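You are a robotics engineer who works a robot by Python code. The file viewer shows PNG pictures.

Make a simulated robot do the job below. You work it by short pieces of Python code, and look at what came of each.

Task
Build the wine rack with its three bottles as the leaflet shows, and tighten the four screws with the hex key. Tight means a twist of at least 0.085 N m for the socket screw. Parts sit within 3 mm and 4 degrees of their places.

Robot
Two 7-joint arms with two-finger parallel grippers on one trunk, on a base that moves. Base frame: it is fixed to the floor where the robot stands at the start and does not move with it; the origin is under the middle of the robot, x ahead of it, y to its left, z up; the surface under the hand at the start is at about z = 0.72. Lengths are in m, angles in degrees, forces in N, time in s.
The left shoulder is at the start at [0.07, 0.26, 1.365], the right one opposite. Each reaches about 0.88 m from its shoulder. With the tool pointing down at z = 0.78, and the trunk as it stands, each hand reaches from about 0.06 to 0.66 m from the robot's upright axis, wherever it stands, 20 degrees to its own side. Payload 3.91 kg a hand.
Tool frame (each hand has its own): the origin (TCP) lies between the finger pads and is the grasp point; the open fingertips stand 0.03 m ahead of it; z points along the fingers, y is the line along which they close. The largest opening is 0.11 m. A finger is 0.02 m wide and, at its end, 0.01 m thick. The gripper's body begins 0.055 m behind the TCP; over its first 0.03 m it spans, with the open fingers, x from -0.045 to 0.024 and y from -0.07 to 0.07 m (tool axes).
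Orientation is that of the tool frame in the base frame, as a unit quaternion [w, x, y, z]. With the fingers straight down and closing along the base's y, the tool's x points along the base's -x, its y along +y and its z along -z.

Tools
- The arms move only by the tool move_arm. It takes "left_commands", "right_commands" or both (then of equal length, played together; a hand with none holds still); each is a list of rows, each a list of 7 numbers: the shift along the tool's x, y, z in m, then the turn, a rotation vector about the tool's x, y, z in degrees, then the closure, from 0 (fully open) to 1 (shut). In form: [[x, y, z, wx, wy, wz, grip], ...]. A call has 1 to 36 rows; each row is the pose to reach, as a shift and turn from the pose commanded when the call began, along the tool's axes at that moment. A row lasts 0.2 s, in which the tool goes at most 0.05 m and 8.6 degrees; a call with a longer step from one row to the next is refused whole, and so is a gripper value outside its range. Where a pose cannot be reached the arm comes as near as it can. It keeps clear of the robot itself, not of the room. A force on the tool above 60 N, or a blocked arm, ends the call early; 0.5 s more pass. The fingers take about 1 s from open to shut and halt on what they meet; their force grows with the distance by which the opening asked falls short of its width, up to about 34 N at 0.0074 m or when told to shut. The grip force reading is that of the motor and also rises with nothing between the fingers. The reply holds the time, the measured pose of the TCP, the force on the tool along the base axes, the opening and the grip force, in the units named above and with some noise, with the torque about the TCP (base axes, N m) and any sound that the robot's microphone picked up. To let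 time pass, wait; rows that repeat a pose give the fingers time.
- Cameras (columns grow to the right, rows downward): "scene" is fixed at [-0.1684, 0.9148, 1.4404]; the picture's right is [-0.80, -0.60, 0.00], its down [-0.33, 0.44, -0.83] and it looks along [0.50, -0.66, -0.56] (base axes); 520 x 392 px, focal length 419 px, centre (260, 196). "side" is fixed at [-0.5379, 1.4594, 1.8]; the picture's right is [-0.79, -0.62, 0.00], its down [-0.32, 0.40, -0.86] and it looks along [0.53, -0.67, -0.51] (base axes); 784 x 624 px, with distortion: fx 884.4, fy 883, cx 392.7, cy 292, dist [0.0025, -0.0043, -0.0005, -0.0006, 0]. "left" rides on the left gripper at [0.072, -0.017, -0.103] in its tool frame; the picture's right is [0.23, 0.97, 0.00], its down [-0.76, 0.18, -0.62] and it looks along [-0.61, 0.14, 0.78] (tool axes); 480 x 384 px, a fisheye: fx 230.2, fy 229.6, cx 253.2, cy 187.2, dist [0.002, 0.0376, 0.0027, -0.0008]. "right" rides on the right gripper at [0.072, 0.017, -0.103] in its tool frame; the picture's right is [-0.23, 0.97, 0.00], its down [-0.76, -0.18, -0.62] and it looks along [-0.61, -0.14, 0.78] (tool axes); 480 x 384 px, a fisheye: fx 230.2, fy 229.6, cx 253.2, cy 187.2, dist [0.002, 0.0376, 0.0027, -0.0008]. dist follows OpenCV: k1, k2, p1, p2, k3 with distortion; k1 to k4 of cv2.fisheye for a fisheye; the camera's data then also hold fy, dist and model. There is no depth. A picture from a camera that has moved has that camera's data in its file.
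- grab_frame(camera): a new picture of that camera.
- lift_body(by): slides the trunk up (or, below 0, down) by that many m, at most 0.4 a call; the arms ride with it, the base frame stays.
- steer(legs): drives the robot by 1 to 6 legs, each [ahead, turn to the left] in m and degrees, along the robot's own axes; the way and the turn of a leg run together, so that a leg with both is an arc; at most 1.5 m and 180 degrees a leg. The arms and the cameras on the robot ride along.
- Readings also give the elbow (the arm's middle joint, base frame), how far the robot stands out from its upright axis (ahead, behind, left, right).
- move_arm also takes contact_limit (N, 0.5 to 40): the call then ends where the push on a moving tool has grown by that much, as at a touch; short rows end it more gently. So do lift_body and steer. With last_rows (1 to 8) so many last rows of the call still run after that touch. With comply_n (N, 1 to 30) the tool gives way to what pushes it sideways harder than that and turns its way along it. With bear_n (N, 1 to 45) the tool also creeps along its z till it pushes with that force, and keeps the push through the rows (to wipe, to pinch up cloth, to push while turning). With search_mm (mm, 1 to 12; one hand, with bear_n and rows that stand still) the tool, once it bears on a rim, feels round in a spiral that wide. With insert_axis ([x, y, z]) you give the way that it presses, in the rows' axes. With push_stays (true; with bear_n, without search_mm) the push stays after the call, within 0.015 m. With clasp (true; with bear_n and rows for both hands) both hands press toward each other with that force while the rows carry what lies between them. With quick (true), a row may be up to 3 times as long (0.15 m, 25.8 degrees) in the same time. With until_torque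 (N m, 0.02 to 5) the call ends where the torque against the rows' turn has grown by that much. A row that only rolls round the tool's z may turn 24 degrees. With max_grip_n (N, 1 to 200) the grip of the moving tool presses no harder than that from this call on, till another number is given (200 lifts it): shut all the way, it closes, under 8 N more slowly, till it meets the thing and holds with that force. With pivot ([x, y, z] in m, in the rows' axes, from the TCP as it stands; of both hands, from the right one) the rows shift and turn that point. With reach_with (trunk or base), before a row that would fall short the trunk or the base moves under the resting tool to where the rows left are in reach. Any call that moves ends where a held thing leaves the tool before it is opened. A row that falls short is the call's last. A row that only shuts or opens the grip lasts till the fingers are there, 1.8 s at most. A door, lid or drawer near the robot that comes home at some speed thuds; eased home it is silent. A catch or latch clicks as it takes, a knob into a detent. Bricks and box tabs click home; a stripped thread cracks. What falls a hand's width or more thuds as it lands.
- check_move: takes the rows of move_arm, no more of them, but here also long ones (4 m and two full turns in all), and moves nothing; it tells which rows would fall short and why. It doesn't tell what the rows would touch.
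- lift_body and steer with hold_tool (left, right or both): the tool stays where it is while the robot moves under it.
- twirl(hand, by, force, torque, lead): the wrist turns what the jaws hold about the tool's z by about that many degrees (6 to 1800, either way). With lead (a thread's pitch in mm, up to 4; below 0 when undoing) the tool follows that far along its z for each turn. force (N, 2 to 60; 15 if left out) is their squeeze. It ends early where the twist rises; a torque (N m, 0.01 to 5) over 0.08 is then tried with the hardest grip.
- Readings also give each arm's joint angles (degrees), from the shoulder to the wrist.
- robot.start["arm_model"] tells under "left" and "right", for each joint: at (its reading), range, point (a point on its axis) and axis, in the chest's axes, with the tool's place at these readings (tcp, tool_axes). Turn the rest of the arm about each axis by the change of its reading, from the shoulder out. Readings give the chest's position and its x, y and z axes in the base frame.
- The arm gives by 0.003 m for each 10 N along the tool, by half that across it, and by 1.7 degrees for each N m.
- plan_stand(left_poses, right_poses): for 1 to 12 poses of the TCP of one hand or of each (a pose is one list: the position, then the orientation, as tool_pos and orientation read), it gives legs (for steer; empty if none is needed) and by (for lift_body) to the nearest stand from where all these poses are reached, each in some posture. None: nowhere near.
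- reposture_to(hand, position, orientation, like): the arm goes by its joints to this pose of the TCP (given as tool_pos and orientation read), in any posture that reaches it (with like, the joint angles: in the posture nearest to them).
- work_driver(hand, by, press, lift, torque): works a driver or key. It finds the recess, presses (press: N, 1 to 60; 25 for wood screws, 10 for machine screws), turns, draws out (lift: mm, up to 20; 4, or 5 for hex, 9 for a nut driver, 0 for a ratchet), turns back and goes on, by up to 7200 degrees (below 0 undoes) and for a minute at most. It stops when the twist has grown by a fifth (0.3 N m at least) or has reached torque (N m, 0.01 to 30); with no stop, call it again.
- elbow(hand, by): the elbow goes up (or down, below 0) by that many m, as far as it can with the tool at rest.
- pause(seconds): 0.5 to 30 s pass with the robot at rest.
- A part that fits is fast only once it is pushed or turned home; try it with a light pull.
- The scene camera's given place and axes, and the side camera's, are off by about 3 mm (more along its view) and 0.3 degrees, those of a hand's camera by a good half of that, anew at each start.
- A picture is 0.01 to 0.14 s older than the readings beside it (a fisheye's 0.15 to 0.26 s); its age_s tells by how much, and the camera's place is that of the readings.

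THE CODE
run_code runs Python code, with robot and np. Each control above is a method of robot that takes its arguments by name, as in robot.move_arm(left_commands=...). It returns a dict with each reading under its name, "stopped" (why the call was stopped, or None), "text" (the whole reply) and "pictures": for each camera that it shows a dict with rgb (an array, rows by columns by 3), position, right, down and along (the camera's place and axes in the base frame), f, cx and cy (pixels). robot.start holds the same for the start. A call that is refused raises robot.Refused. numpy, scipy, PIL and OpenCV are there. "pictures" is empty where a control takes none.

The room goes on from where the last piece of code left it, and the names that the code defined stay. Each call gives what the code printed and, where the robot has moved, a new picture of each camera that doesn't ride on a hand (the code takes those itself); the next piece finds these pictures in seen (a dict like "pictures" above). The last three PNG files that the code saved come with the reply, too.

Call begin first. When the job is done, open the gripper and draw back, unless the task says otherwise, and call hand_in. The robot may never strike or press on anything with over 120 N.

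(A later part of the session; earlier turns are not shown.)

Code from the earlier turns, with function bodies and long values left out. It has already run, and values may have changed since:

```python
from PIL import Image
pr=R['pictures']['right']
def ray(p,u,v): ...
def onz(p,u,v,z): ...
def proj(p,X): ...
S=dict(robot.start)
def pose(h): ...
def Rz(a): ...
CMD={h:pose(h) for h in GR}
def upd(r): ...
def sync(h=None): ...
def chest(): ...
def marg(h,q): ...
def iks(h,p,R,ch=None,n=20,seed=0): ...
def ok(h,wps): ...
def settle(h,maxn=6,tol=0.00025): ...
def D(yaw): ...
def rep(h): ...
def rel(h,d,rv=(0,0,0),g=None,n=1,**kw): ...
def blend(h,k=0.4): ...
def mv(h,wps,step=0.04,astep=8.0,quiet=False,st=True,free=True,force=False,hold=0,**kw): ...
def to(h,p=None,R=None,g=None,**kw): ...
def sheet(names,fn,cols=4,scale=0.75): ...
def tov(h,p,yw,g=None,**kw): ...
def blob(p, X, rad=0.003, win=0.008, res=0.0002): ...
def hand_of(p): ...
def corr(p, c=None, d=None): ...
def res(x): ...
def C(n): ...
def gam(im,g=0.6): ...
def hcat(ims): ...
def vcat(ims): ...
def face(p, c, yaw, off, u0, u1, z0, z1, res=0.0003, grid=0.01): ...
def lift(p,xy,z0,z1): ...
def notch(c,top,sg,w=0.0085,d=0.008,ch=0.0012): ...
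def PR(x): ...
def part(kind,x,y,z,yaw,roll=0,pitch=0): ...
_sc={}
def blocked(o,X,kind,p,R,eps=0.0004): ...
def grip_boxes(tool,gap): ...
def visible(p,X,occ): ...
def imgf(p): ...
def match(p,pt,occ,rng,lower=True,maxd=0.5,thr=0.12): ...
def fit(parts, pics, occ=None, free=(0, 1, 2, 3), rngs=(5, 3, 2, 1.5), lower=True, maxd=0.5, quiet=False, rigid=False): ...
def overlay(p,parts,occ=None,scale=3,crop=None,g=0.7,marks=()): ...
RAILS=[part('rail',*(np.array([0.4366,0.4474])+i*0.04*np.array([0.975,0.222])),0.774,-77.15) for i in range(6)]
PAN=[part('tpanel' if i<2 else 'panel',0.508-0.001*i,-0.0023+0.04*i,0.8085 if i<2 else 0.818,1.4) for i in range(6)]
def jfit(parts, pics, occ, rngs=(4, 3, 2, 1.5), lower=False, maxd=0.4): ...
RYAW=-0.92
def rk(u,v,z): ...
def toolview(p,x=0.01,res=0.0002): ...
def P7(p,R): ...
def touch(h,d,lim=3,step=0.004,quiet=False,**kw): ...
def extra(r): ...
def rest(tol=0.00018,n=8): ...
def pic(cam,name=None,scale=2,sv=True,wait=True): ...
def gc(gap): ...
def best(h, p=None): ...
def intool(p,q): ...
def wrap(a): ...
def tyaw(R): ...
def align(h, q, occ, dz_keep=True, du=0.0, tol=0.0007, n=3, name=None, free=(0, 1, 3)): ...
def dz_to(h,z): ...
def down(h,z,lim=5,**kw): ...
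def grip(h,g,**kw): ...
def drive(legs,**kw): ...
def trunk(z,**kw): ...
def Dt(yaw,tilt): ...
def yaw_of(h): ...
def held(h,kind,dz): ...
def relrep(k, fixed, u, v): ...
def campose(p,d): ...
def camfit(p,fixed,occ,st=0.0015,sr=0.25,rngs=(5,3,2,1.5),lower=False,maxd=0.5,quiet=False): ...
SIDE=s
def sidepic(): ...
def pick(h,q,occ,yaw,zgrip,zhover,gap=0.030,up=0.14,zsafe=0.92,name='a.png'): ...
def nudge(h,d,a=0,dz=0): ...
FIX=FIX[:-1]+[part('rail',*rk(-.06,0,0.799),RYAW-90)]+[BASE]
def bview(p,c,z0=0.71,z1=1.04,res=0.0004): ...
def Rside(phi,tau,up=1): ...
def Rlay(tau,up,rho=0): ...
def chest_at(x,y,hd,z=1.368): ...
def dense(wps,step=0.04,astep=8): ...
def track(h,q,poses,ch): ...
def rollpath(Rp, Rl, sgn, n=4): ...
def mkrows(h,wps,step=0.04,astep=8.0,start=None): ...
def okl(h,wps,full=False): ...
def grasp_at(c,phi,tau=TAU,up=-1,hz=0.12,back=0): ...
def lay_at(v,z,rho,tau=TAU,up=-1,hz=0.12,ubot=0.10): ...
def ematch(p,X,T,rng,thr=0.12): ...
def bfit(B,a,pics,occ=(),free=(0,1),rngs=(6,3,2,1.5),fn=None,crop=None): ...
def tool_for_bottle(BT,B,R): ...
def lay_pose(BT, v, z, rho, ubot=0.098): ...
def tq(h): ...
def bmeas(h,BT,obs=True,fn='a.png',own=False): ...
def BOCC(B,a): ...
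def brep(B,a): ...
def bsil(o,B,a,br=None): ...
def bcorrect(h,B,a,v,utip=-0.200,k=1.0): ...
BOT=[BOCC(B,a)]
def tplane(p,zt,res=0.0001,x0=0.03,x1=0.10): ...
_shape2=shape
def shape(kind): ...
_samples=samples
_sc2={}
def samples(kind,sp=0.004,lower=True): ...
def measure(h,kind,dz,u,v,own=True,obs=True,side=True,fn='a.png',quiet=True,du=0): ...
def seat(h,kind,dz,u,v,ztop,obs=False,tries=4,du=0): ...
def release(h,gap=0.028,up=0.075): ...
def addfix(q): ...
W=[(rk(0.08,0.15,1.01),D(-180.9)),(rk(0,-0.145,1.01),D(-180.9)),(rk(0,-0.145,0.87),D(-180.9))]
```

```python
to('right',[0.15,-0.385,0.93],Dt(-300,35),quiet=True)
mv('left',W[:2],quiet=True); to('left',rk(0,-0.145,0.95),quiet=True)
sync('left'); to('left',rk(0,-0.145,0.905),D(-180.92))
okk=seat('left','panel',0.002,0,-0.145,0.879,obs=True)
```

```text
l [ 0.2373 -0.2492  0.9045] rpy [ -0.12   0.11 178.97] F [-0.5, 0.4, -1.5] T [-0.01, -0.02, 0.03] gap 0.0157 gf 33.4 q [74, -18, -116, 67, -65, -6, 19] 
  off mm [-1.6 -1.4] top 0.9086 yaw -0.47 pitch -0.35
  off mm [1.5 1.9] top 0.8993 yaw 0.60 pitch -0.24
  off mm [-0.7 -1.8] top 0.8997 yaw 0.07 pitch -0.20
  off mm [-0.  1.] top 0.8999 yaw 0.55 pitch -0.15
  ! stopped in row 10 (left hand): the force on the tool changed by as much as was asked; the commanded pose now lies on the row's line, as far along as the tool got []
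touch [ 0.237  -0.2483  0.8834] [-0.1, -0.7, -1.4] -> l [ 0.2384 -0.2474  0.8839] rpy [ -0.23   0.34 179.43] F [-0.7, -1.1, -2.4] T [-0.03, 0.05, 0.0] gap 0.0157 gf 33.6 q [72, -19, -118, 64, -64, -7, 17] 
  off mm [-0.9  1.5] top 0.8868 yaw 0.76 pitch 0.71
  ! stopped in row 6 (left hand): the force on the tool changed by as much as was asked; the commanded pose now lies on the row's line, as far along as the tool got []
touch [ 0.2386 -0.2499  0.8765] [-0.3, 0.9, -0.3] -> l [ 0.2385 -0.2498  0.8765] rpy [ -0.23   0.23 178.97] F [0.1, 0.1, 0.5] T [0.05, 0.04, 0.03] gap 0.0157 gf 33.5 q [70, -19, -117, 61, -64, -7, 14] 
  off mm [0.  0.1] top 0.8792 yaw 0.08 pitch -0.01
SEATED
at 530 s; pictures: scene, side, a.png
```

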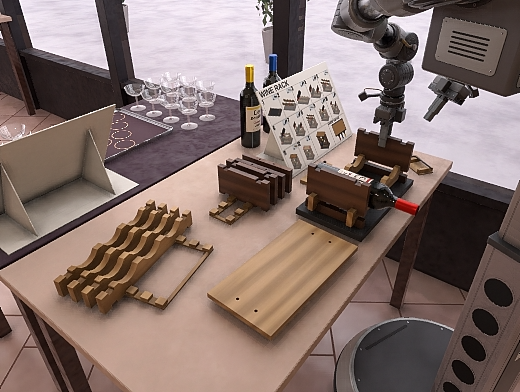

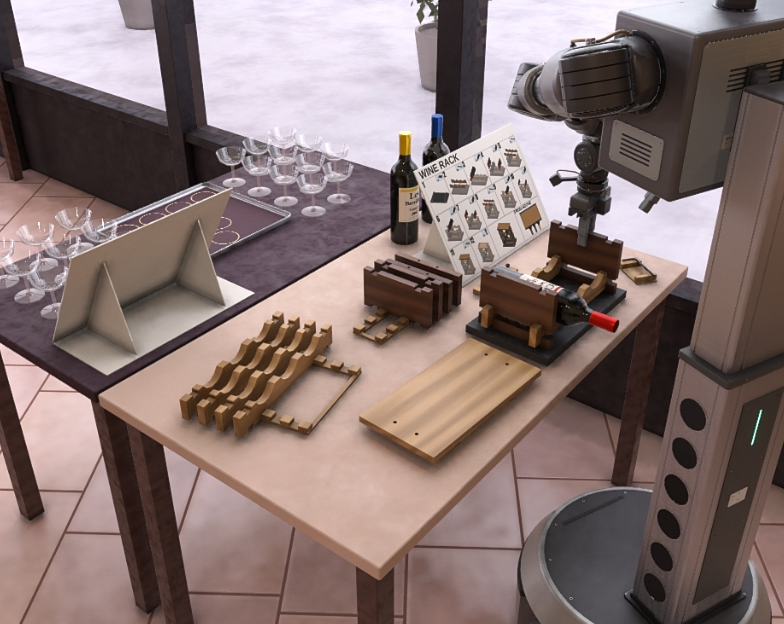

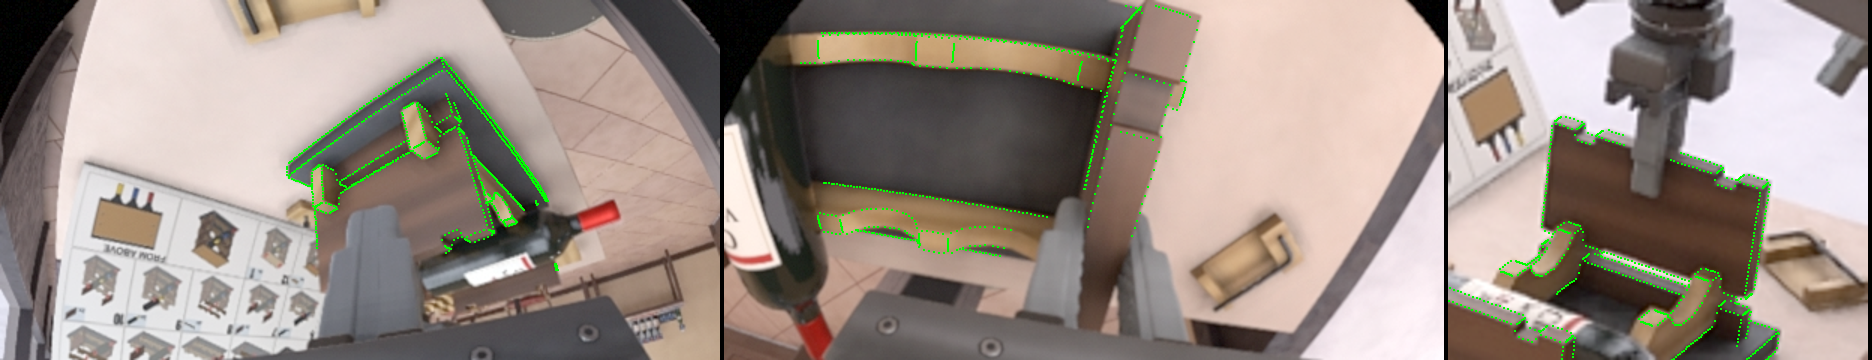

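```python
release('left'); addfix(part('panel',*rk(0,-0.145,0.879),RYAW))
to('left',CMD['left'][0]+[0,0,0.08],quiet=True)
tov('left',[0.36,0.15,1.03],-120,quiet=True)
to('right',CMD['right'][0]+[-0.02,-0.02,0.12],quiet=True)
trunk(1.31)
def seat(h,kind,dz,u,v,ztop,obs=False,tries=4,du=0):
    m=lambda fn=None: measure(h,kind,dz,u,v,obs=obs,fn=fn,du=du)
    d,z,a,k=m()
    for i in range(4):
        if np.linalg.norm(d)<0.0009 and abs(a)<(0.2 if kind=='rail' else 0.35) and z<ztop+0.023: break
        n=np.linalg.norm(d); nudge(h,d*max(0.6,(n-0.001)/n),a*0.5,min(0,ztop+0.021-z)); d,z,a,k=m()
    for i in range(tries):
        touch(h,[0,0,ztop-z-0.004],lim=(4 if i==0 else 6),step=0.002,comply_n=2)
        d,z,a,k=m('a.png')
        if z<ztop+0.0013: print('SEATED'); return True
        nudge(h,d*0.8,a*0.6,0.0005)
    return False
o=pick('left',RAILS[2],RAILS[2:],-77.2,0.761,0.815,up=0.16,zsafe=0.95)
```

```text
l [ 0.2385 -0.2501  0.8763] rpy [ -0.23   0.23 178.97] F [-1.2, -0.6, 0.2] T [0.03, -0.02, 0.01] gap 0.0277 gf 0.1 q [70, -19, -117, 61, -64, -7, 14] 
chest [-0.1189, 0.001, 1.3086] None []
 align: part [  0.5138   0.4635   0.7739 -77.4162] off mm [-1.9  1.5] deg -0.09
 align: part [  0.514    0.4634   0.7739 -77.3794] off mm [-0.1 -1. ] deg -0.04
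l [0.5136 0.4669 0.7643] rpy [  0.02   0.16 -77.34] F [0.5, 0.2, 0.5] T [-0.15, -0.03, 0.01] gap 0.0158 gf 33.7 q [61, 58, -118, 48, -38, 19, 39] 
l [0.5112 0.4636 0.9216] rpy [  0.02   0.16 -77.34] F [-0.7, -0.4, -1.4] T [0.03, 0.03, -0.04] gap 0.0158 gf 33.6 q [86, 74, -115, 72, -62, 7, 36] 
rail [  0.513    0.4614   0.9335 -77.0865   0.       1.1174] n 48 med 0.10 moved [ 0.42 -1.36  1.54  0.22  0.    1.12]
in hand [ -1.4   0.1 -11.1] expected dz 9.6
at 567 s; pictures: scene, side, a.png
```

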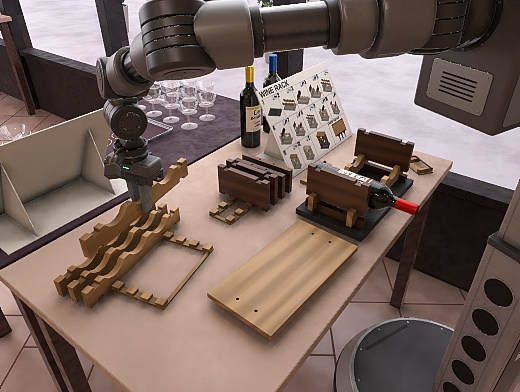

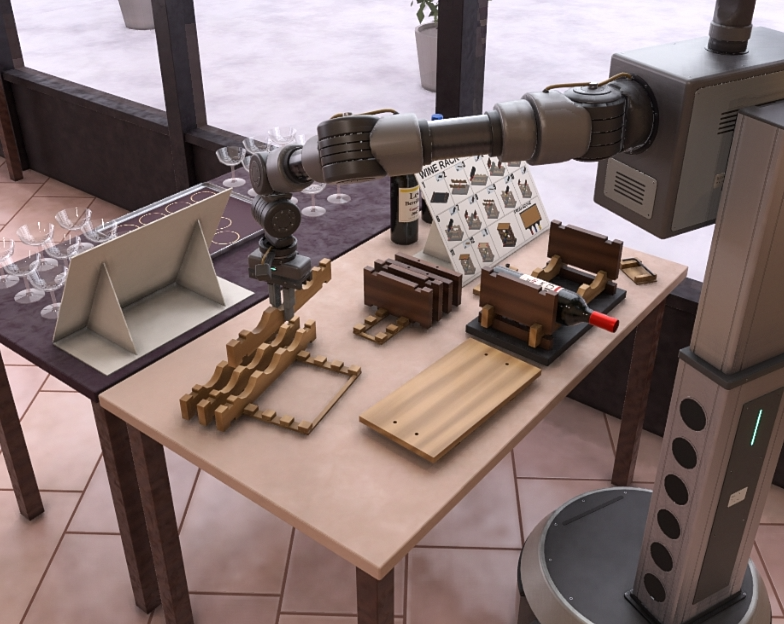

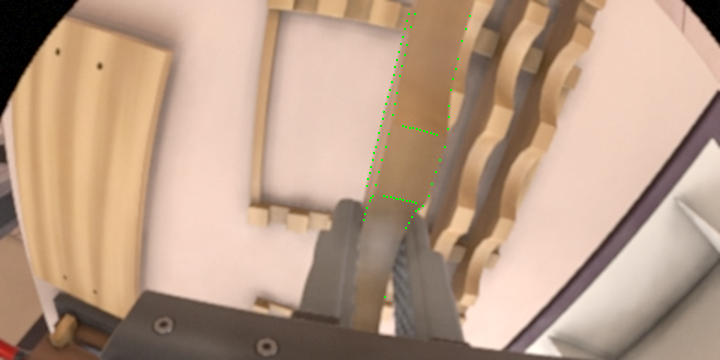

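```python
def place_rail(u,ztop,dz,du,obsp):
    zt=ztop+0.075
    to('right',obsp,Dt(-300,38),g=1,quiet=True)
    c=CMD['left'][0]
    mv('left',[([c[0]-0.03,c[1],zt],CMD['left'][1]),([0.33,0.33,zt],D(-90.9)),(rk(u,0.1,zt),D(-90.9)),(rk(u,0,zt-0.01),D(-90.9))],quiet=True)
    sync('left'); to('left',rk(u,-du,ztop+0.030-dz),D(-90.92))
    return seat('left','rail',dz,u,0,ztop,obs=True,du=du)
okk=place_rail(.06,0.909,0.0105,-0.0012,[0.20,-0.33,0.97])
```

```text
l [ 0.2998 -0.1032  0.9278] rpy [  0.08   0.24 -90.73] F [0.2, 0.4, -1.6] T [0.0, -0.02, -0.01] gap 0.0158 gf 33.8 q [88, 7, -114, 106, -68, -8, 120] 
  off mm [ 0.3 -0.5] top 0.9398 yaw -0.19 pitch -0.52
  off mm [0.  0.4] top 0.9291 yaw -0.16 pitch -0.19
  ! stopped in row 13 (left hand): the force on the tool changed by as much as was asked; the commanded pose now lies on the row's line, as far along as the tool got []
touch [ 0.3    -0.1024  0.8973] [-1.2, -0.6, -1.4] -> l [ 0.2999 -0.1024  0.8975] rpy [  0.     0.   -90.97] F [-0.4, -0.3, -1.4] T [0.02, -0.04, -0.02] gap 0.0158 gf 33.8 q [85, 6, -115, 103, -66, -10, 117] 
  off mm [ 0.2 -0.3] top 0.9087 yaw -0.21 pitch -0.27
SEATED
at 586 s; pictures: scene, side, a.png
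```

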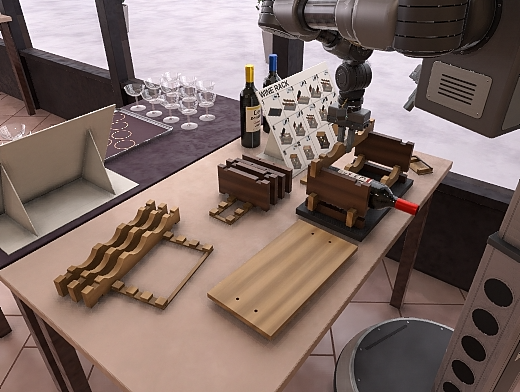

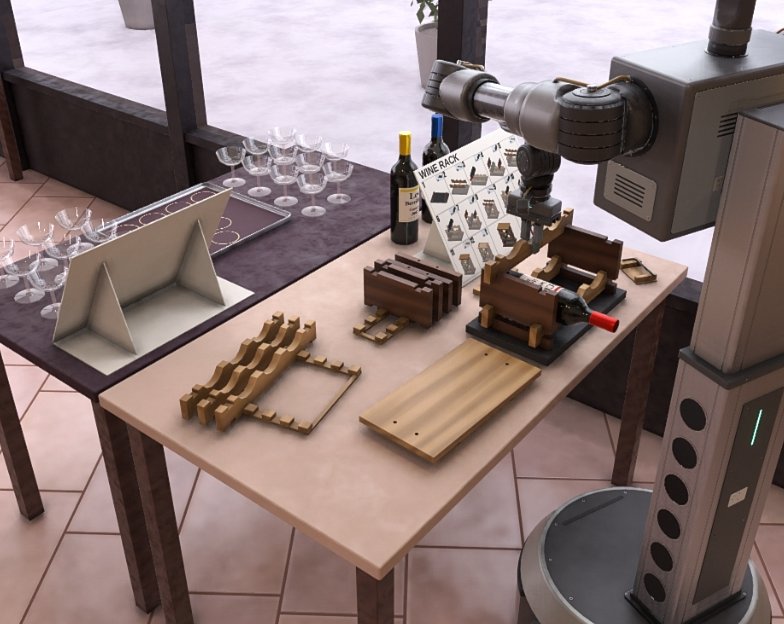

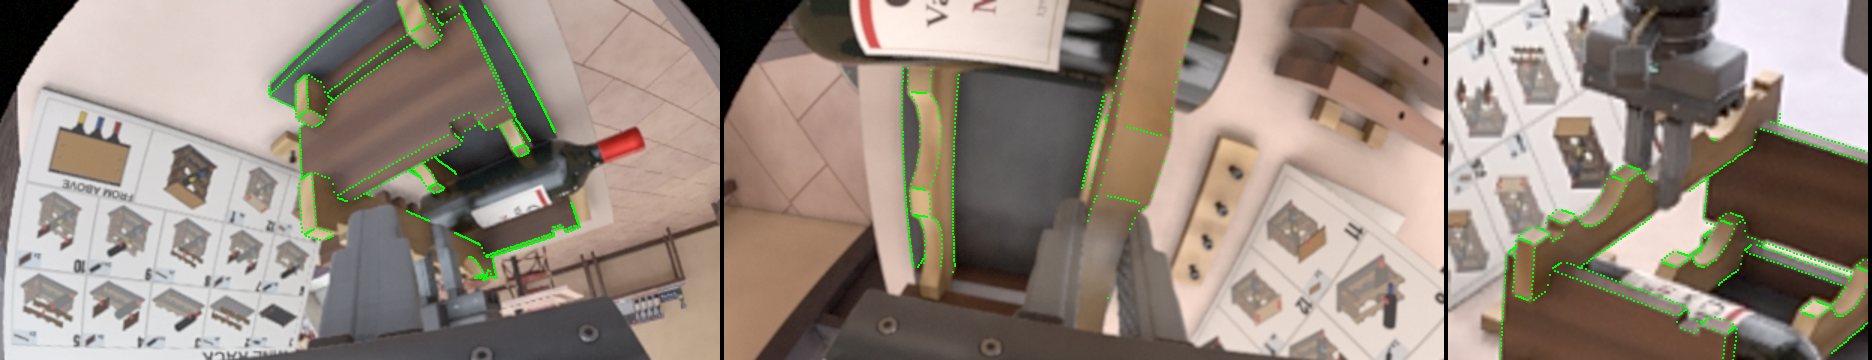

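```python
release('left',0.032,0.10); addfix(part('rail',*rk(.06,0,0.909),RYAW-90))
to('right',[0.13,-0.38,1.05],quiet=True)
tov('left',[0.40,0.35,1.0],-80,quiet=True)
trunk(1.26)
o=pick('left',RAILS[3],RAILS[3:],-77.2,0.761,0.815,up=0.14,zsafe=0.93)
trunk(1.35)
print(okl('left',[([0.33,0.33,0.985],D(-90.9)),(rk(-.06,0.1,0.985),D(-90.9)),(rk(-.06,0,0.985),D(-90.9)),(rk(-.06,0,0.89),D(-90.9))]))
```

```text
l [ 0.2998 -0.1021  0.897 ] rpy [  0.     0.   -90.97] F [-1.2, 0.3, 0.1] T [0.0, 0.02, 0.0] gap 0.0317 gf 0.1 q [85, 6, -115, 103, -66, -10, 117] 
chest [-0.1184, 0.0009, 1.2608] None []
 align: part [  0.5531   0.4727   0.7736 -77.1792] off mm [-1.5 -1.5] deg 0.32
 align: part [  0.5542   0.4731   0.7736 -77.3003] off mm [ 0.2 -0.5] deg -0.42
 align: part [  0.5538   0.4732   0.7736 -77.325 ] off mm [ 0.1 -0.6] deg 0.19
l [0.5532 0.4717 0.7624] rpy [  0.     0.   -77.41] F [-0.3, 0.0, 0.8] T [0.17, 0.03, 0.01] gap 0.0156 gf 34.2 q [64, 54, -112, 35, -49, 24, 28] 
l [0.5537 0.4729 0.9006] rpy [  0.    0.  -77.5] F [0.1, -0.8, -0.9] T [0.01, 0.01, -0.03] gap 0.0156 gf 33.6 q [88, 68, -113, 58, -68, 12, 27] 
rail [  0.5522   0.4739   0.9139 -77.1611   0.       0.8678] n 50 med 0.17 moved [-0.46  2.32  1.75  0.34  0.    0.87]
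in hand [  2.4   0.  -13. ] expected dz 11.2
chest [-0.1178, -0.0006, 1.3529] None []
18 rows: left hand would fall short: row 10, 11, 12 (row 10: joint 3, 4 at its end (1 is at the shoulder); short by 0.012 m and 0.0 degrees; another posture of the arm reaches the last pose; with reach_with th
at 627 s; pictures: scene, side, a.png
```

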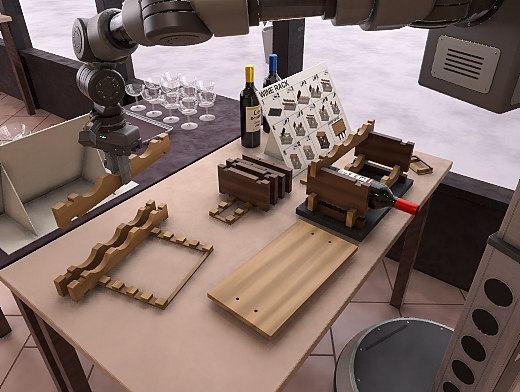

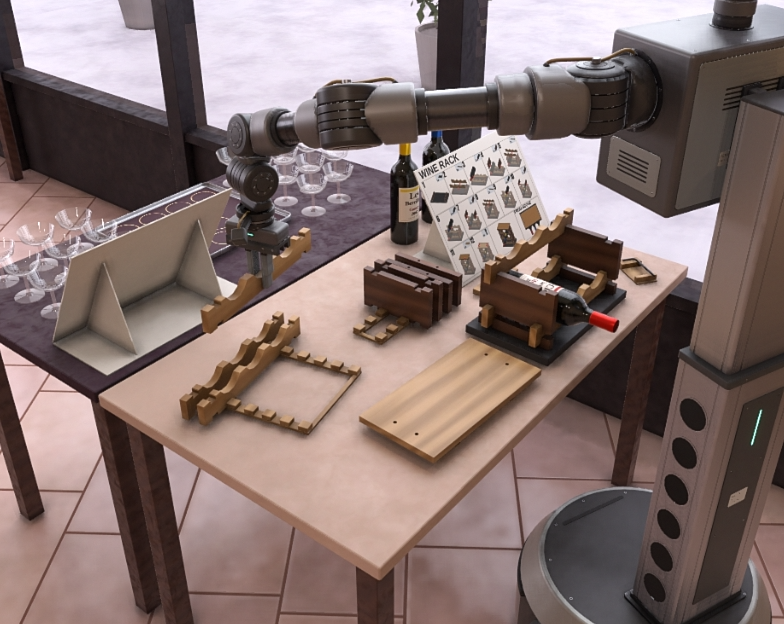

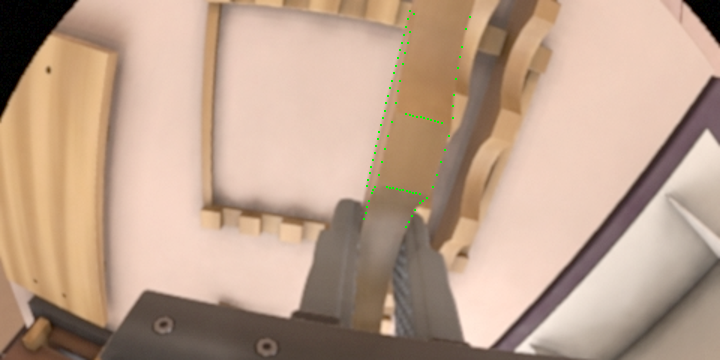

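```python
def place_rail(u,ztop,dz,du,obsp):
    zt=ztop+0.075
    to('right',obsp,Dt(-300,38),g=1,quiet=True)
    c=CMD['left'][0]
    mv('left',[([c[0]-0.03,c[1],zt],CMD['left'][1]),([0.36,0.33,zt],D(-90.9)),(rk(0.08,0.05,zt),D(-90.9)),(rk(u,0,zt),D(-90.9))],quiet=True)
    sync('left'); to('left',rk(u,-du,ztop+0.030-dz),D(-90.92))
    return seat('left','rail',dz,u,0,ztop,obs=True,du=du)
okk=place_rail(-.06,0.909,0.012,0.002,[0.125,-0.345,0.98])
```

```text
l [ 0.1808 -0.1013  0.9232] rpy [ -0.32  -0.17 -91.13] F [0.4, 0.5, -1.1] T [0.01, 0.03, 0.0] gap 0.0156 gf 34.6 q [81, -5, -118, 115, -68, -19, 139] 
  off mm [1.1 2.7] top 0.9372 yaw -0.10 pitch -0.49
  off mm [-0.8  1.6] top 0.9297 yaw 0.04 pitch -0.47
  off mm [0.2 0.5] top 0.9299 yaw -0.03 pitch -0.46
  ! stopped in row 13 (left hand): the force on the tool changed by as much as was asked; the commanded pose now lies on the row's line, as far along as the tool got []
touch [ 0.1807 -0.1049  0.8965] [0.0, -0.2, -1.2] -> l [ 0.1805 -0.105   0.8966] rpy [ -0.08   0.4  -90.97] F [0.2, 0.0, -1.5] T [0.01, -0.01, 0.0] gap 0.0156 gf 34.1 q [78, -6, -120, 110, -66, -20, 136] 
  off mm [-0.1  0.1] top 0.9094 yaw 0.18 pitch -0.04
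SEATED
at 650 s; pictures: scene, side, a.png
```

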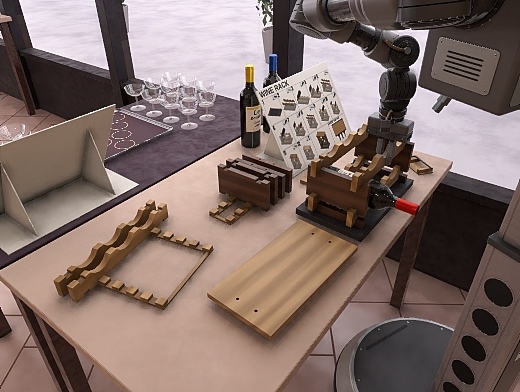

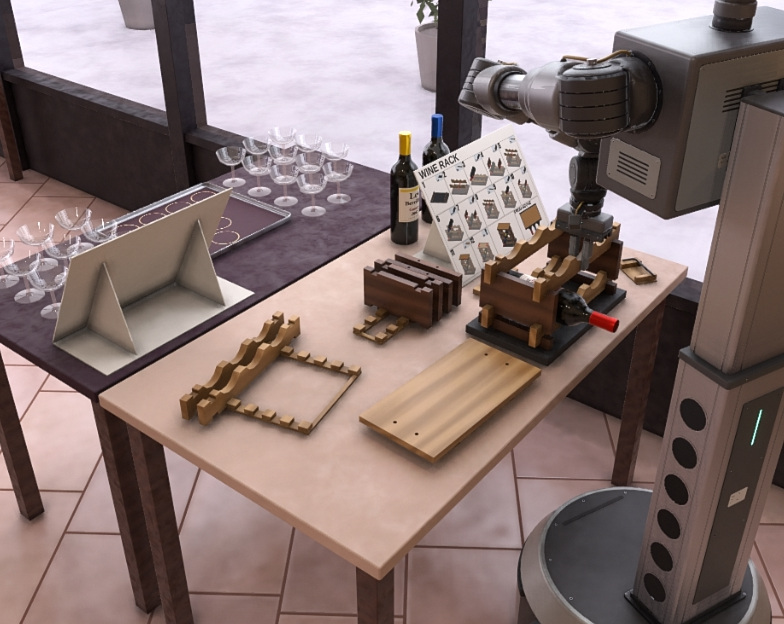

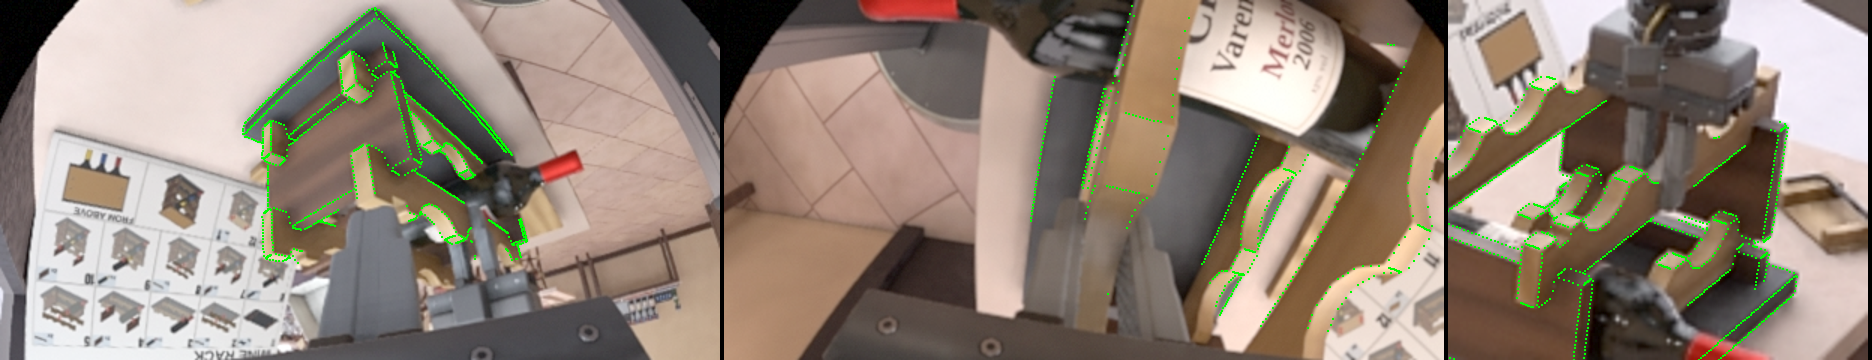

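```python
release('left',0.032,0.09); addfix(part('rail',*rk(-.06,0,0.909),RYAW-90))
mv('left',[(rk(0.08,0.05,1.0),D(-90)),([0.42,0.25,1.10],D(-90))],quiet=True)
mv('right',[([0.16,-0.40,1.05],D(-280)),([0.24,-0.45,1.15],D(-220),0)])
drive([[0,37]]); rep('right'); rep('left')
YB=np.array([0.73,-0.195]); BB=np.array([0.73,-0.345])
s=sidepic()
for c in(YB,BB): print(onz(s,*proj(s,[*c,0.72]),0.72),proj(s,[*c,1.018]))
print(onz(s,405,132.5,1.018),onz(s,437.5,115.5,1.018))
def Rneck(phi,tilt): return Rz(phi)@Dt(180,-tilt)
print(okl('right',[([0.55,-0.32,1.17],Rneck(0,20)),([0.68,-0.34,1.13],Rneck(0,40)),([0.73,-0.345,0.985],Rneck(0,40))]))
```

```text
l [ 0.1808 -0.105   0.895 ] rpy [ -0.08   0.4  -90.97] F [-1.1, -0.4, 0.1] T [0.0, 0.04, -0.06] gap 0.0317 gf 0.1 q [78, -6, -120, 110, -66, -20, 136] 
r [ 0.2354 -0.4508  1.151 ] rpy [  0.24   0.33 139.76] F [-0.9, 0.0, -0.2] T [0.03, -0.02, 0.0] gap 0.1094 gf 0.1 q [116, 37, -118, 111, -72, 15, -1] 
base [-0.1204, 0.0009, 15.4] chest [-0.1188, 0.0001, 1.3482] None []
r [ 0.437  -0.1405  1.1494] rpy [  0.11   0.12 177.36] F [0.0, 0.4, 0.2] T [0.0, 0.02, 0.01] gap 0.1094 gf 0.0 q [116, 37, -118, 111, -72, 15, -1] 
l [0.1551 0.53   1.0956] rpy [ -0.1   -0.05 -52.57] F [-0.1, 0.3, 0.1] T [0.01, 0.03, 0.01] gap 0.0317 gf 0.0 q [117, 66, -124, 122, -76, 4, 75] 
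[ 0.7298 -0.1949  0.72  ] [403.6163 133.7051]
[ 0.7298 -0.3449  0.72  ] [438.9044 117.5912]
[ 0.7322 -0.2036  1.018 ] [ 0.742  -0.3555  1.018 ]
12 rows: every row is in reach
at 669 s; pictures: scene, side
```

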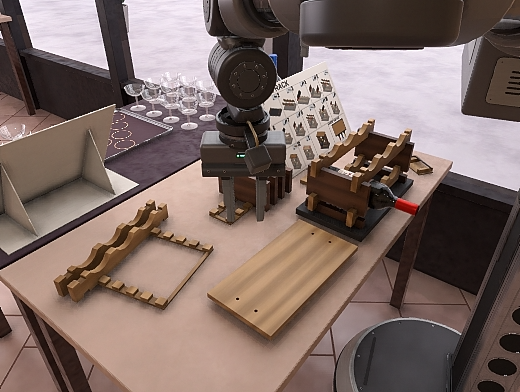

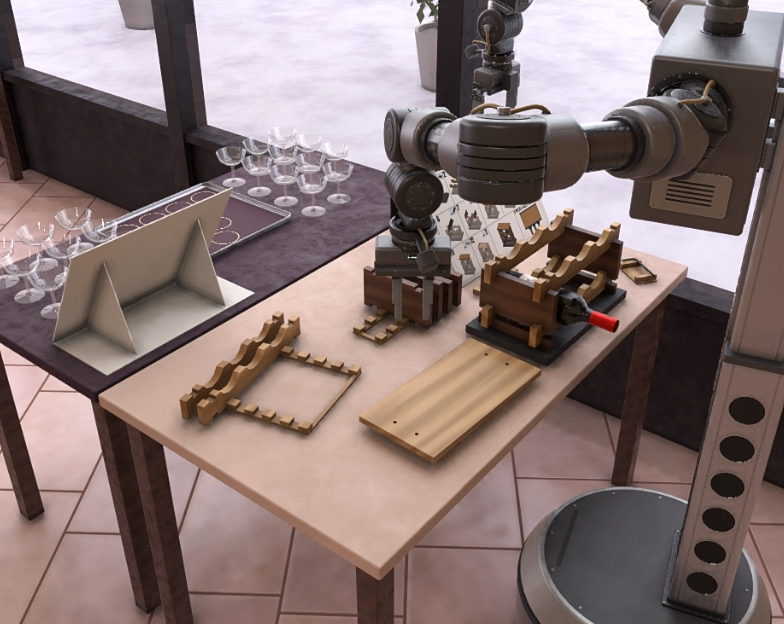

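```python
YB=np.array([0.7322,-0.2036]); BB=np.array([0.742,-0.3555])
mv('right',[([0.55,-0.32,1.17],Rneck(0,20),gc(0.07)),([0.66,-0.345,1.085],Rneck(0,40),gc(0.07))])
p=pic('right','b',scale=1.5)
LEAF=[dict(kind=(0.297,0.42,0.002),x=np.array([0.541,-0.298,0.8485,0,0,-60.]))]
Bb,_=bfit([*BB,0.72],[0,0,1],[p,SIDE],LEAF,fn='a.png',rngs=(8,5,3,2)); 
By,_=bfit([*YB,0.72],[0,0,1],[p,SIDE],LEAF,fn='c.png',rngs=(8,5,3,2))
```

```text
r [ 0.6605 -0.3438  1.0846] rpy [   0.19   40.13 -179.81] F [0.3, 0.2, -0.9] T [0.03, 0.01, 0.0] gap 0.0696 gf 0.1 q [102, 58, -124, 84, -36, -18, -51] 
bottle [ 0.739  -0.3497  0.72  ] [0. 0. 1.] r 0.0360 n 242 med 0.39
bottle [ 0.7287 -0.1998  0.72  ] [0. 0. 1.] r 0.0360 n 249 med 0.35
at 674 s; pictures: scene, side, b.png, a.png, c.png
```

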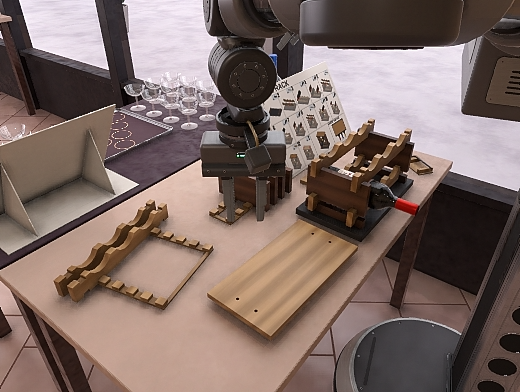

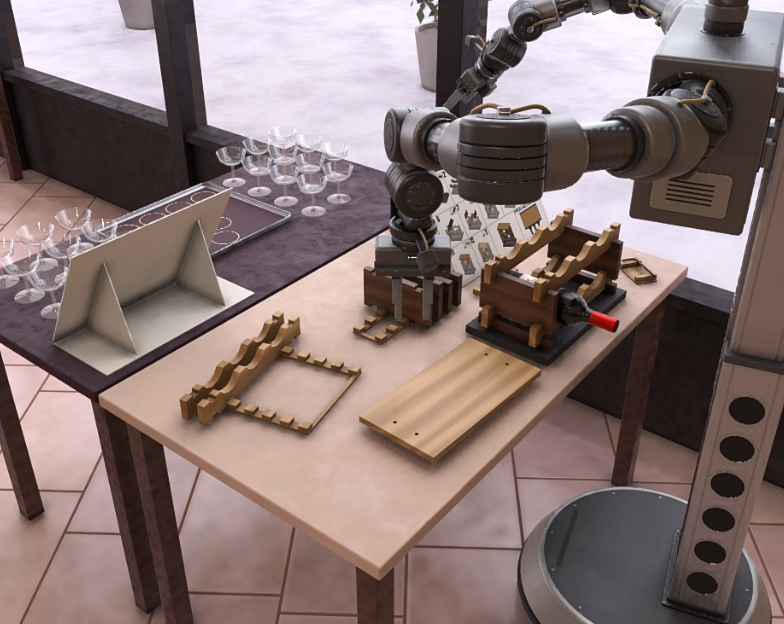

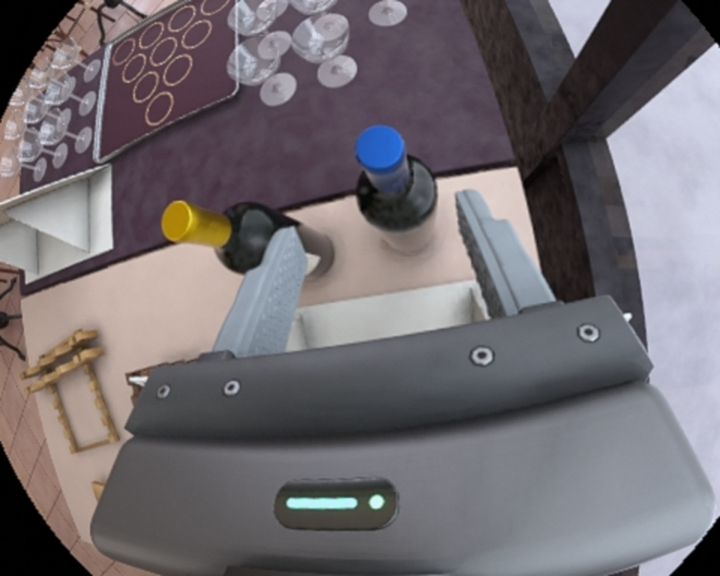

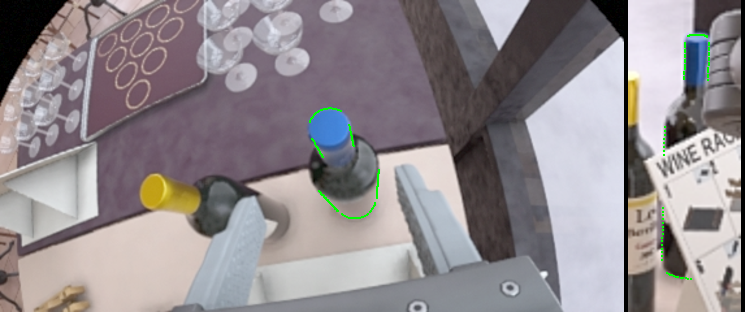

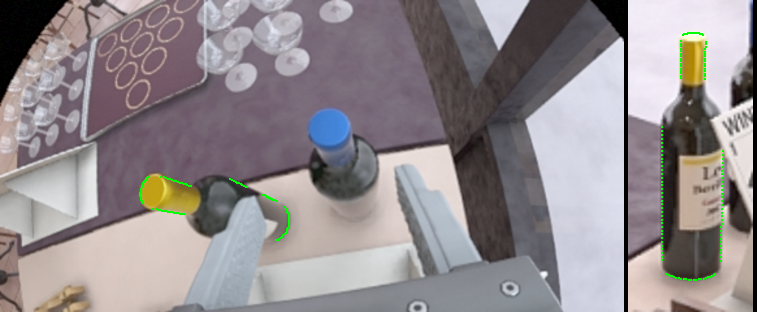

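```python
def yz_line(p,u,v):
    o,d=ray(p,u,v); return o[1:],d[1:]
o1,d1=yz_line(p,400,93); o2,d2=yz_line(seen['side'],700,290)
print('wall outer edge y,z',o1+d1*np.linalg.solve(np.c_[d1,-d2],o2-o1)[0]); 
o1,d1=yz_line(pr,45/2,60/2); print(o1+d1*np.linalg.solve(np.c_[d1,-d2],o2-o1)[0], S['right_elbow'])
BB=Bb[:2]; YB=By[:2]
Rn=Rneck(0,40); gp=np.r_[BB,0.990]-Rn[:,2]*0.003
to('right',gp-Rn[:,2]*0.075,Rn,quiet=True)
p=pic('right'); Bb,_=bfit(Bb,[0,0,1],[p],LEAF,rngs=(5,3,2)); t,R=p['tool']; print('neck in tool',R.T@(np.r_[Bb[:2],0.99]-t))
d=np.r_[Bb[:2],0.990]-Rn[:,2]*0.003-t
mv('right',[(CMD['right'][0]+d,Rn)],step=0.005,contact_limit=3,free=False)
p=pic('right','a',scale=1.2)
```

```text
wall outer edge y,z [-0.8363  0.4827]
[-0.7423  0.5366] [0.3126, -0.4702, 1.3811]
bottle [ 0.7383 -0.3497  0.72  ] [0. 0. 1.] r 0.0360 n 152 med 0.47
neck in tool [-0.0019 -0.0013  0.0742]
r [ 0.7311 -0.3487  0.9944] rpy [ -0.28  39.77 179.9 ] F [-0.8, -0.4, 0.6] T [0.0, -0.02, 0.02] gap 0.0696 gf 0.1 q [85, 44, -122, 53, -25, -4, -56]
at 683 s; pictures: scene, side, a.png
```

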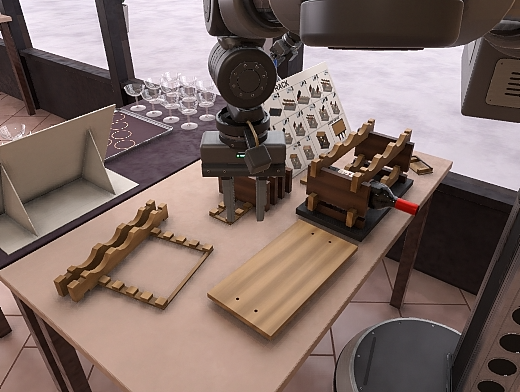

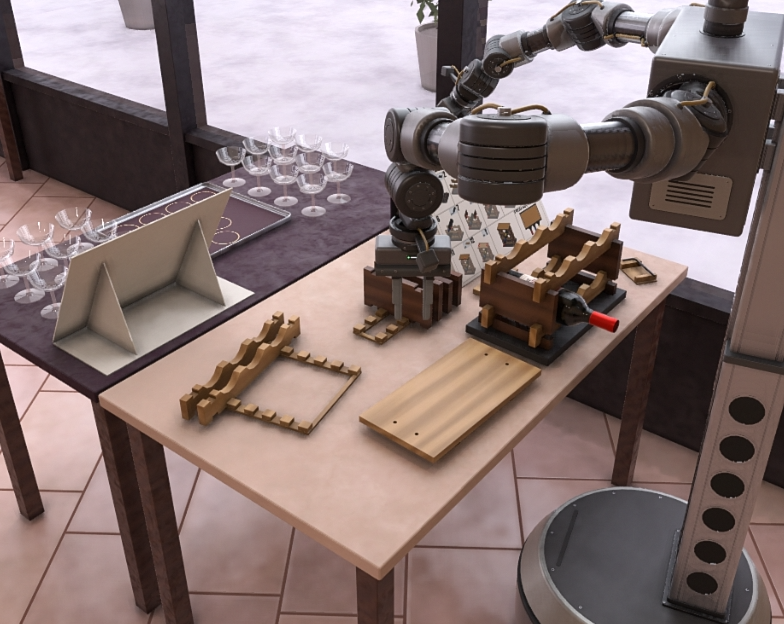

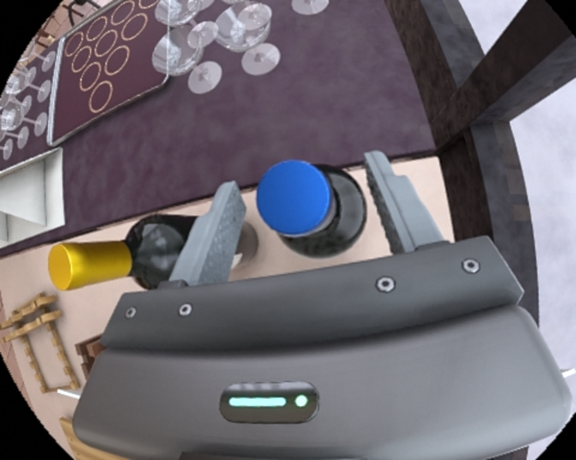

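```python
grip('right',gc(0.036)); grip('right',1); GP=pose('right'); p0=pic('right')
mv('right',[(CMD['right'][0]+[0,0,0.02],CMD['right'][1])],step=0.004,free=False)
upd(robot.pause(seconds=2)); rep('right')
p=pic('right'); hcat([Image.fromarray(q['rgb'][60:240,150:360]).resize((630,540)) for q in(p0,p)]).save('a.png')
ST=np.array([0.325,-0.385]); Rn=CMD['right'][1]; off=GP[0]-np.r_[Bb[:2],0.72]; print(off)
print(okl('right',[(np.r_[BB,0.72+0.30]+off,Rn),(np.r_[0.45,-0.385,0.72+0.30]+off,Rn),(np.r_[0.38,-0.385,0.72+0.15]+off,Rn),(np.r_[ST,0.72+0.05]+off,Rn),(np.r_[ST,0.72]+off,Rn)],True))
```

```text
r [ 0.7313 -0.3485  0.9942] rpy [ -0.28  39.77 179.9 ] F [-0.5, -0.7, 0.2] T [0.0, 0.01, 0.0] gap 0.0356 gf 0.1 q [85, 44, -122, 53, -25, -4, -56] 
r [ 0.7314 -0.349   0.9942] rpy [ -0.42  39.88 179.85] F [0.6, -0.7, 0.5] T [-0.03, 0.0, -0.01] gap 0.0299 gf 33.8 q [85, 44, -122, 53, -24, -4, -56] 
r [ 0.7336 -0.3503  1.0142] rpy [ -0.37  39.62 179.99] F [1.3, 0.5, -12.3] T [0.04, 0.04, 0.02] gap 0.0299 gf 34.3 q [88, 46, -122, 56, -27, -4, -56] 
r [ 0.7336 -0.3504  1.0142] rpy [ -0.37  39.62 179.99] F [-0.7, 0.2, -12.2] T [0.0, 0.04, 0.0] gap 0.0299 gf 34.4 q [88, 46, -122, 56, -27, -4, -56] 
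[-0.0069  0.0007  0.2742]
20 rows: right hand would fall short: row 13, 14, 15, 16, 17, 18, 19, 20 (row 13: joint 1, 5 at its end (1 is at the shoulder); short by 0.041 m and 0.0 degrees; another posture of the arm reaches the last pose; with reach_with the robot looks for a place from which the rows are in reach)
at 692 s; pictures: scene, side, a.png
```

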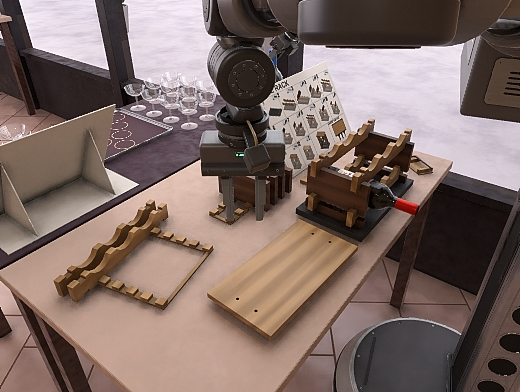

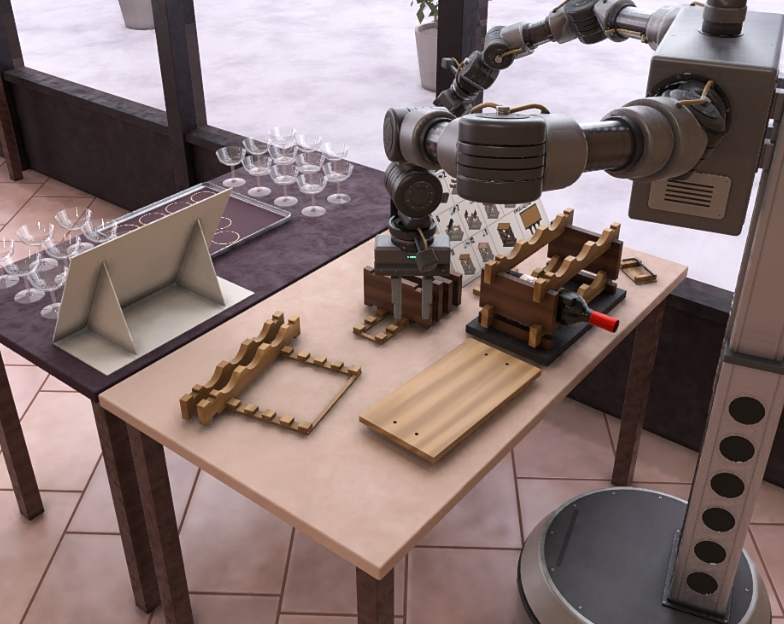

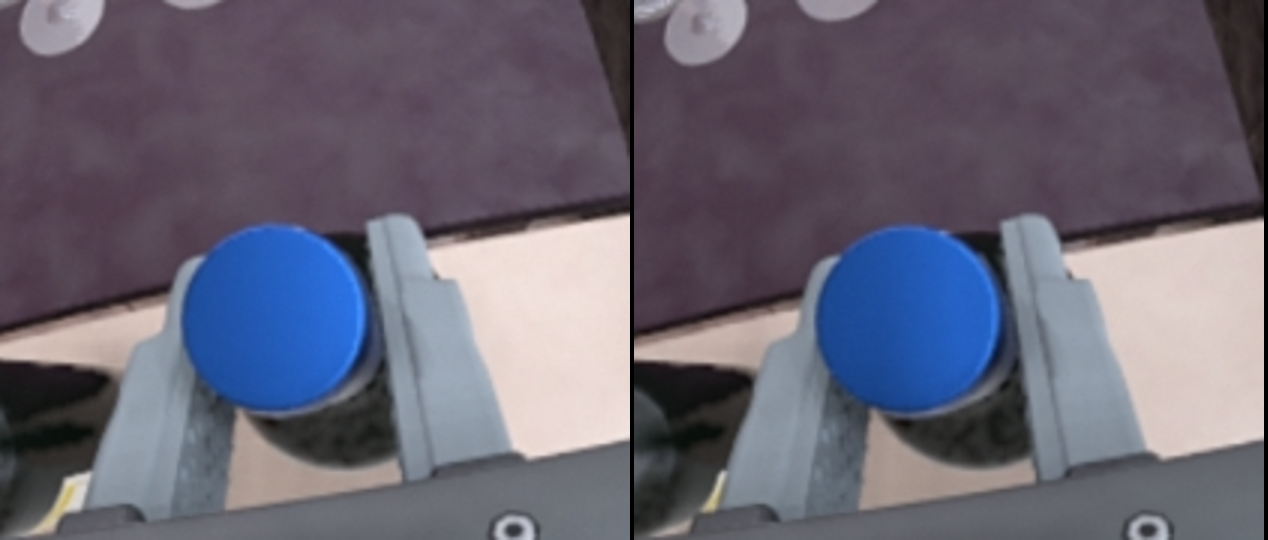

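```python
def bp(x,y,z): return np.r_[x,y,0.72+z]+off
mv('right',[(bp(*BB,0.30),Rn)],step=0.012)
mv('right',[(bp(0.54,-0.385,0.30),Rn),(bp(0.51,-0.385,0.22),Rn)],step=0.012); print(S['right_elbow'])
drive([[0,-30]],hold_tool='right'); rep('right'); print(S['right_elbow'])
Rn=CMD['right'][1]
print(okl('right',[(bp(0.38,-0.385,0.15),Rn),(bp(*ST,0.06),Rn),(bp(*ST,0.0),Rn)],True))
```

```text
r [ 0.7308 -0.3477  1.2948] rpy [ -0.28  39.77 179.9 ] F [-0.3, 0.8, -13.0] T [-0.02, 0.08, 0.02] gap 0.0299 gf 33.5 q [119, 46, -119, 57, -58, 3, -61] 
r [ 0.5024 -0.3836  1.2142] rpy [ -0.28  39.88 179.9 ] F [0.8, -0.7, -12.4] T [0.02, 0.05, -0.02] gap 0.0299 gf 34.4 q [129, 81, -116, 120, -73, -20, -40] 
[0.1883, -0.5695, 1.3916]
base [-0.1228, 0.0023, -14.7] chest [-0.117, -0.0011, 1.3504] None []
r [ 0.502  -0.3837  1.2139] rpy [ -0.21  40.13 179.44] F [0.6, 0.7, -11.7] T [0.0, 0.1, 0.02] gap 0.0299 gf 34.3 q [112, 32, -114, 93, -49, -11, -43] 
[0.144, -0.5185, 1.4659]
8 rows: every row is in reach
at 713 s; pictures: scene, side
```

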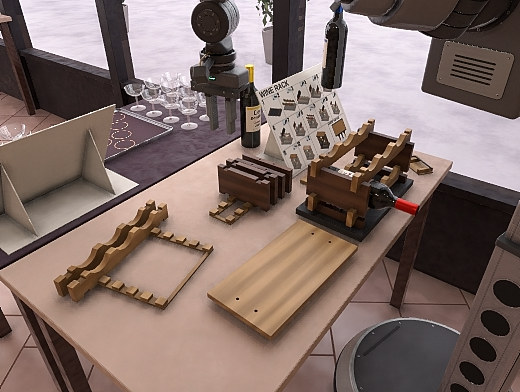

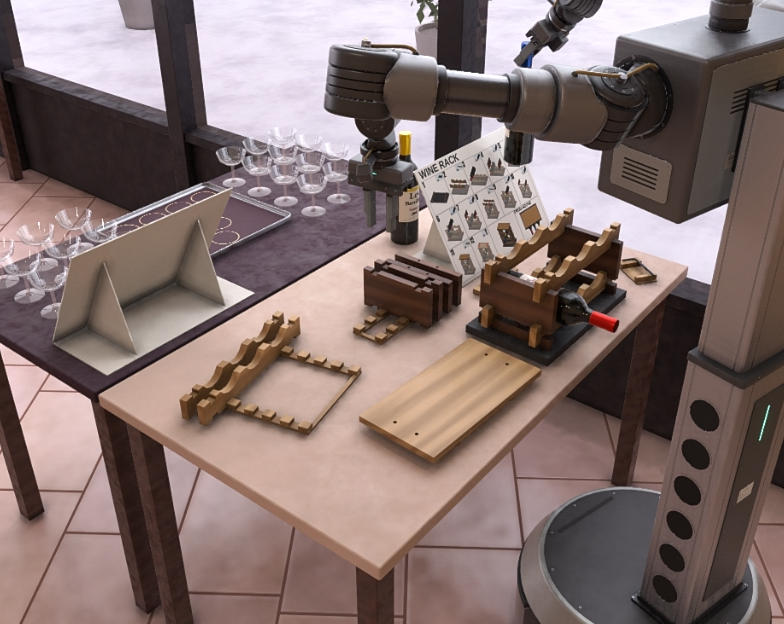

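```python
ST=np.array([0.33,-0.395]); Rn=GP[1]
mv('right',[(bp(0.39,-0.395,0.15),Rn),(bp(*ST,0.07),Rn),(bp(*ST,0.02),Rn)],step=0.012); print(S['right_elbow'])
touch('right',[0,0,-0.028],lim=10,step=0.0015)
```

```text
r [ 0.3224 -0.3934  1.0144] rpy [ -0.75  39.62 179.61] F [-0.4, 0.0, -11.9] T [0.0, 0.1, 0.05] gap 0.0299 gf 34.0 q [90, 51, -122, 122, -30, -44, -54] 
[0.0672, -0.602, 1.3344]
  ! stopped in row 18 (right hand): the force on the tool changed by as much as was asked; the commanded pose now lies on the row's line, as far along as the tool got []
touch [ 0.3212 -0.3944  0.9958] [0.3, 0.2, -7.7] -> r [ 0.3214 -0.3944  0.9957] rpy [ -0.75  39.62 179.61] F [0.8, 0.4, -8.5] T [0.1, 0.1, -0.02] gap 0.0299 gf 34.7 q [87, 51, -121, 120, -25, -45, -59]
at 725 s; pictures: scene, side
```

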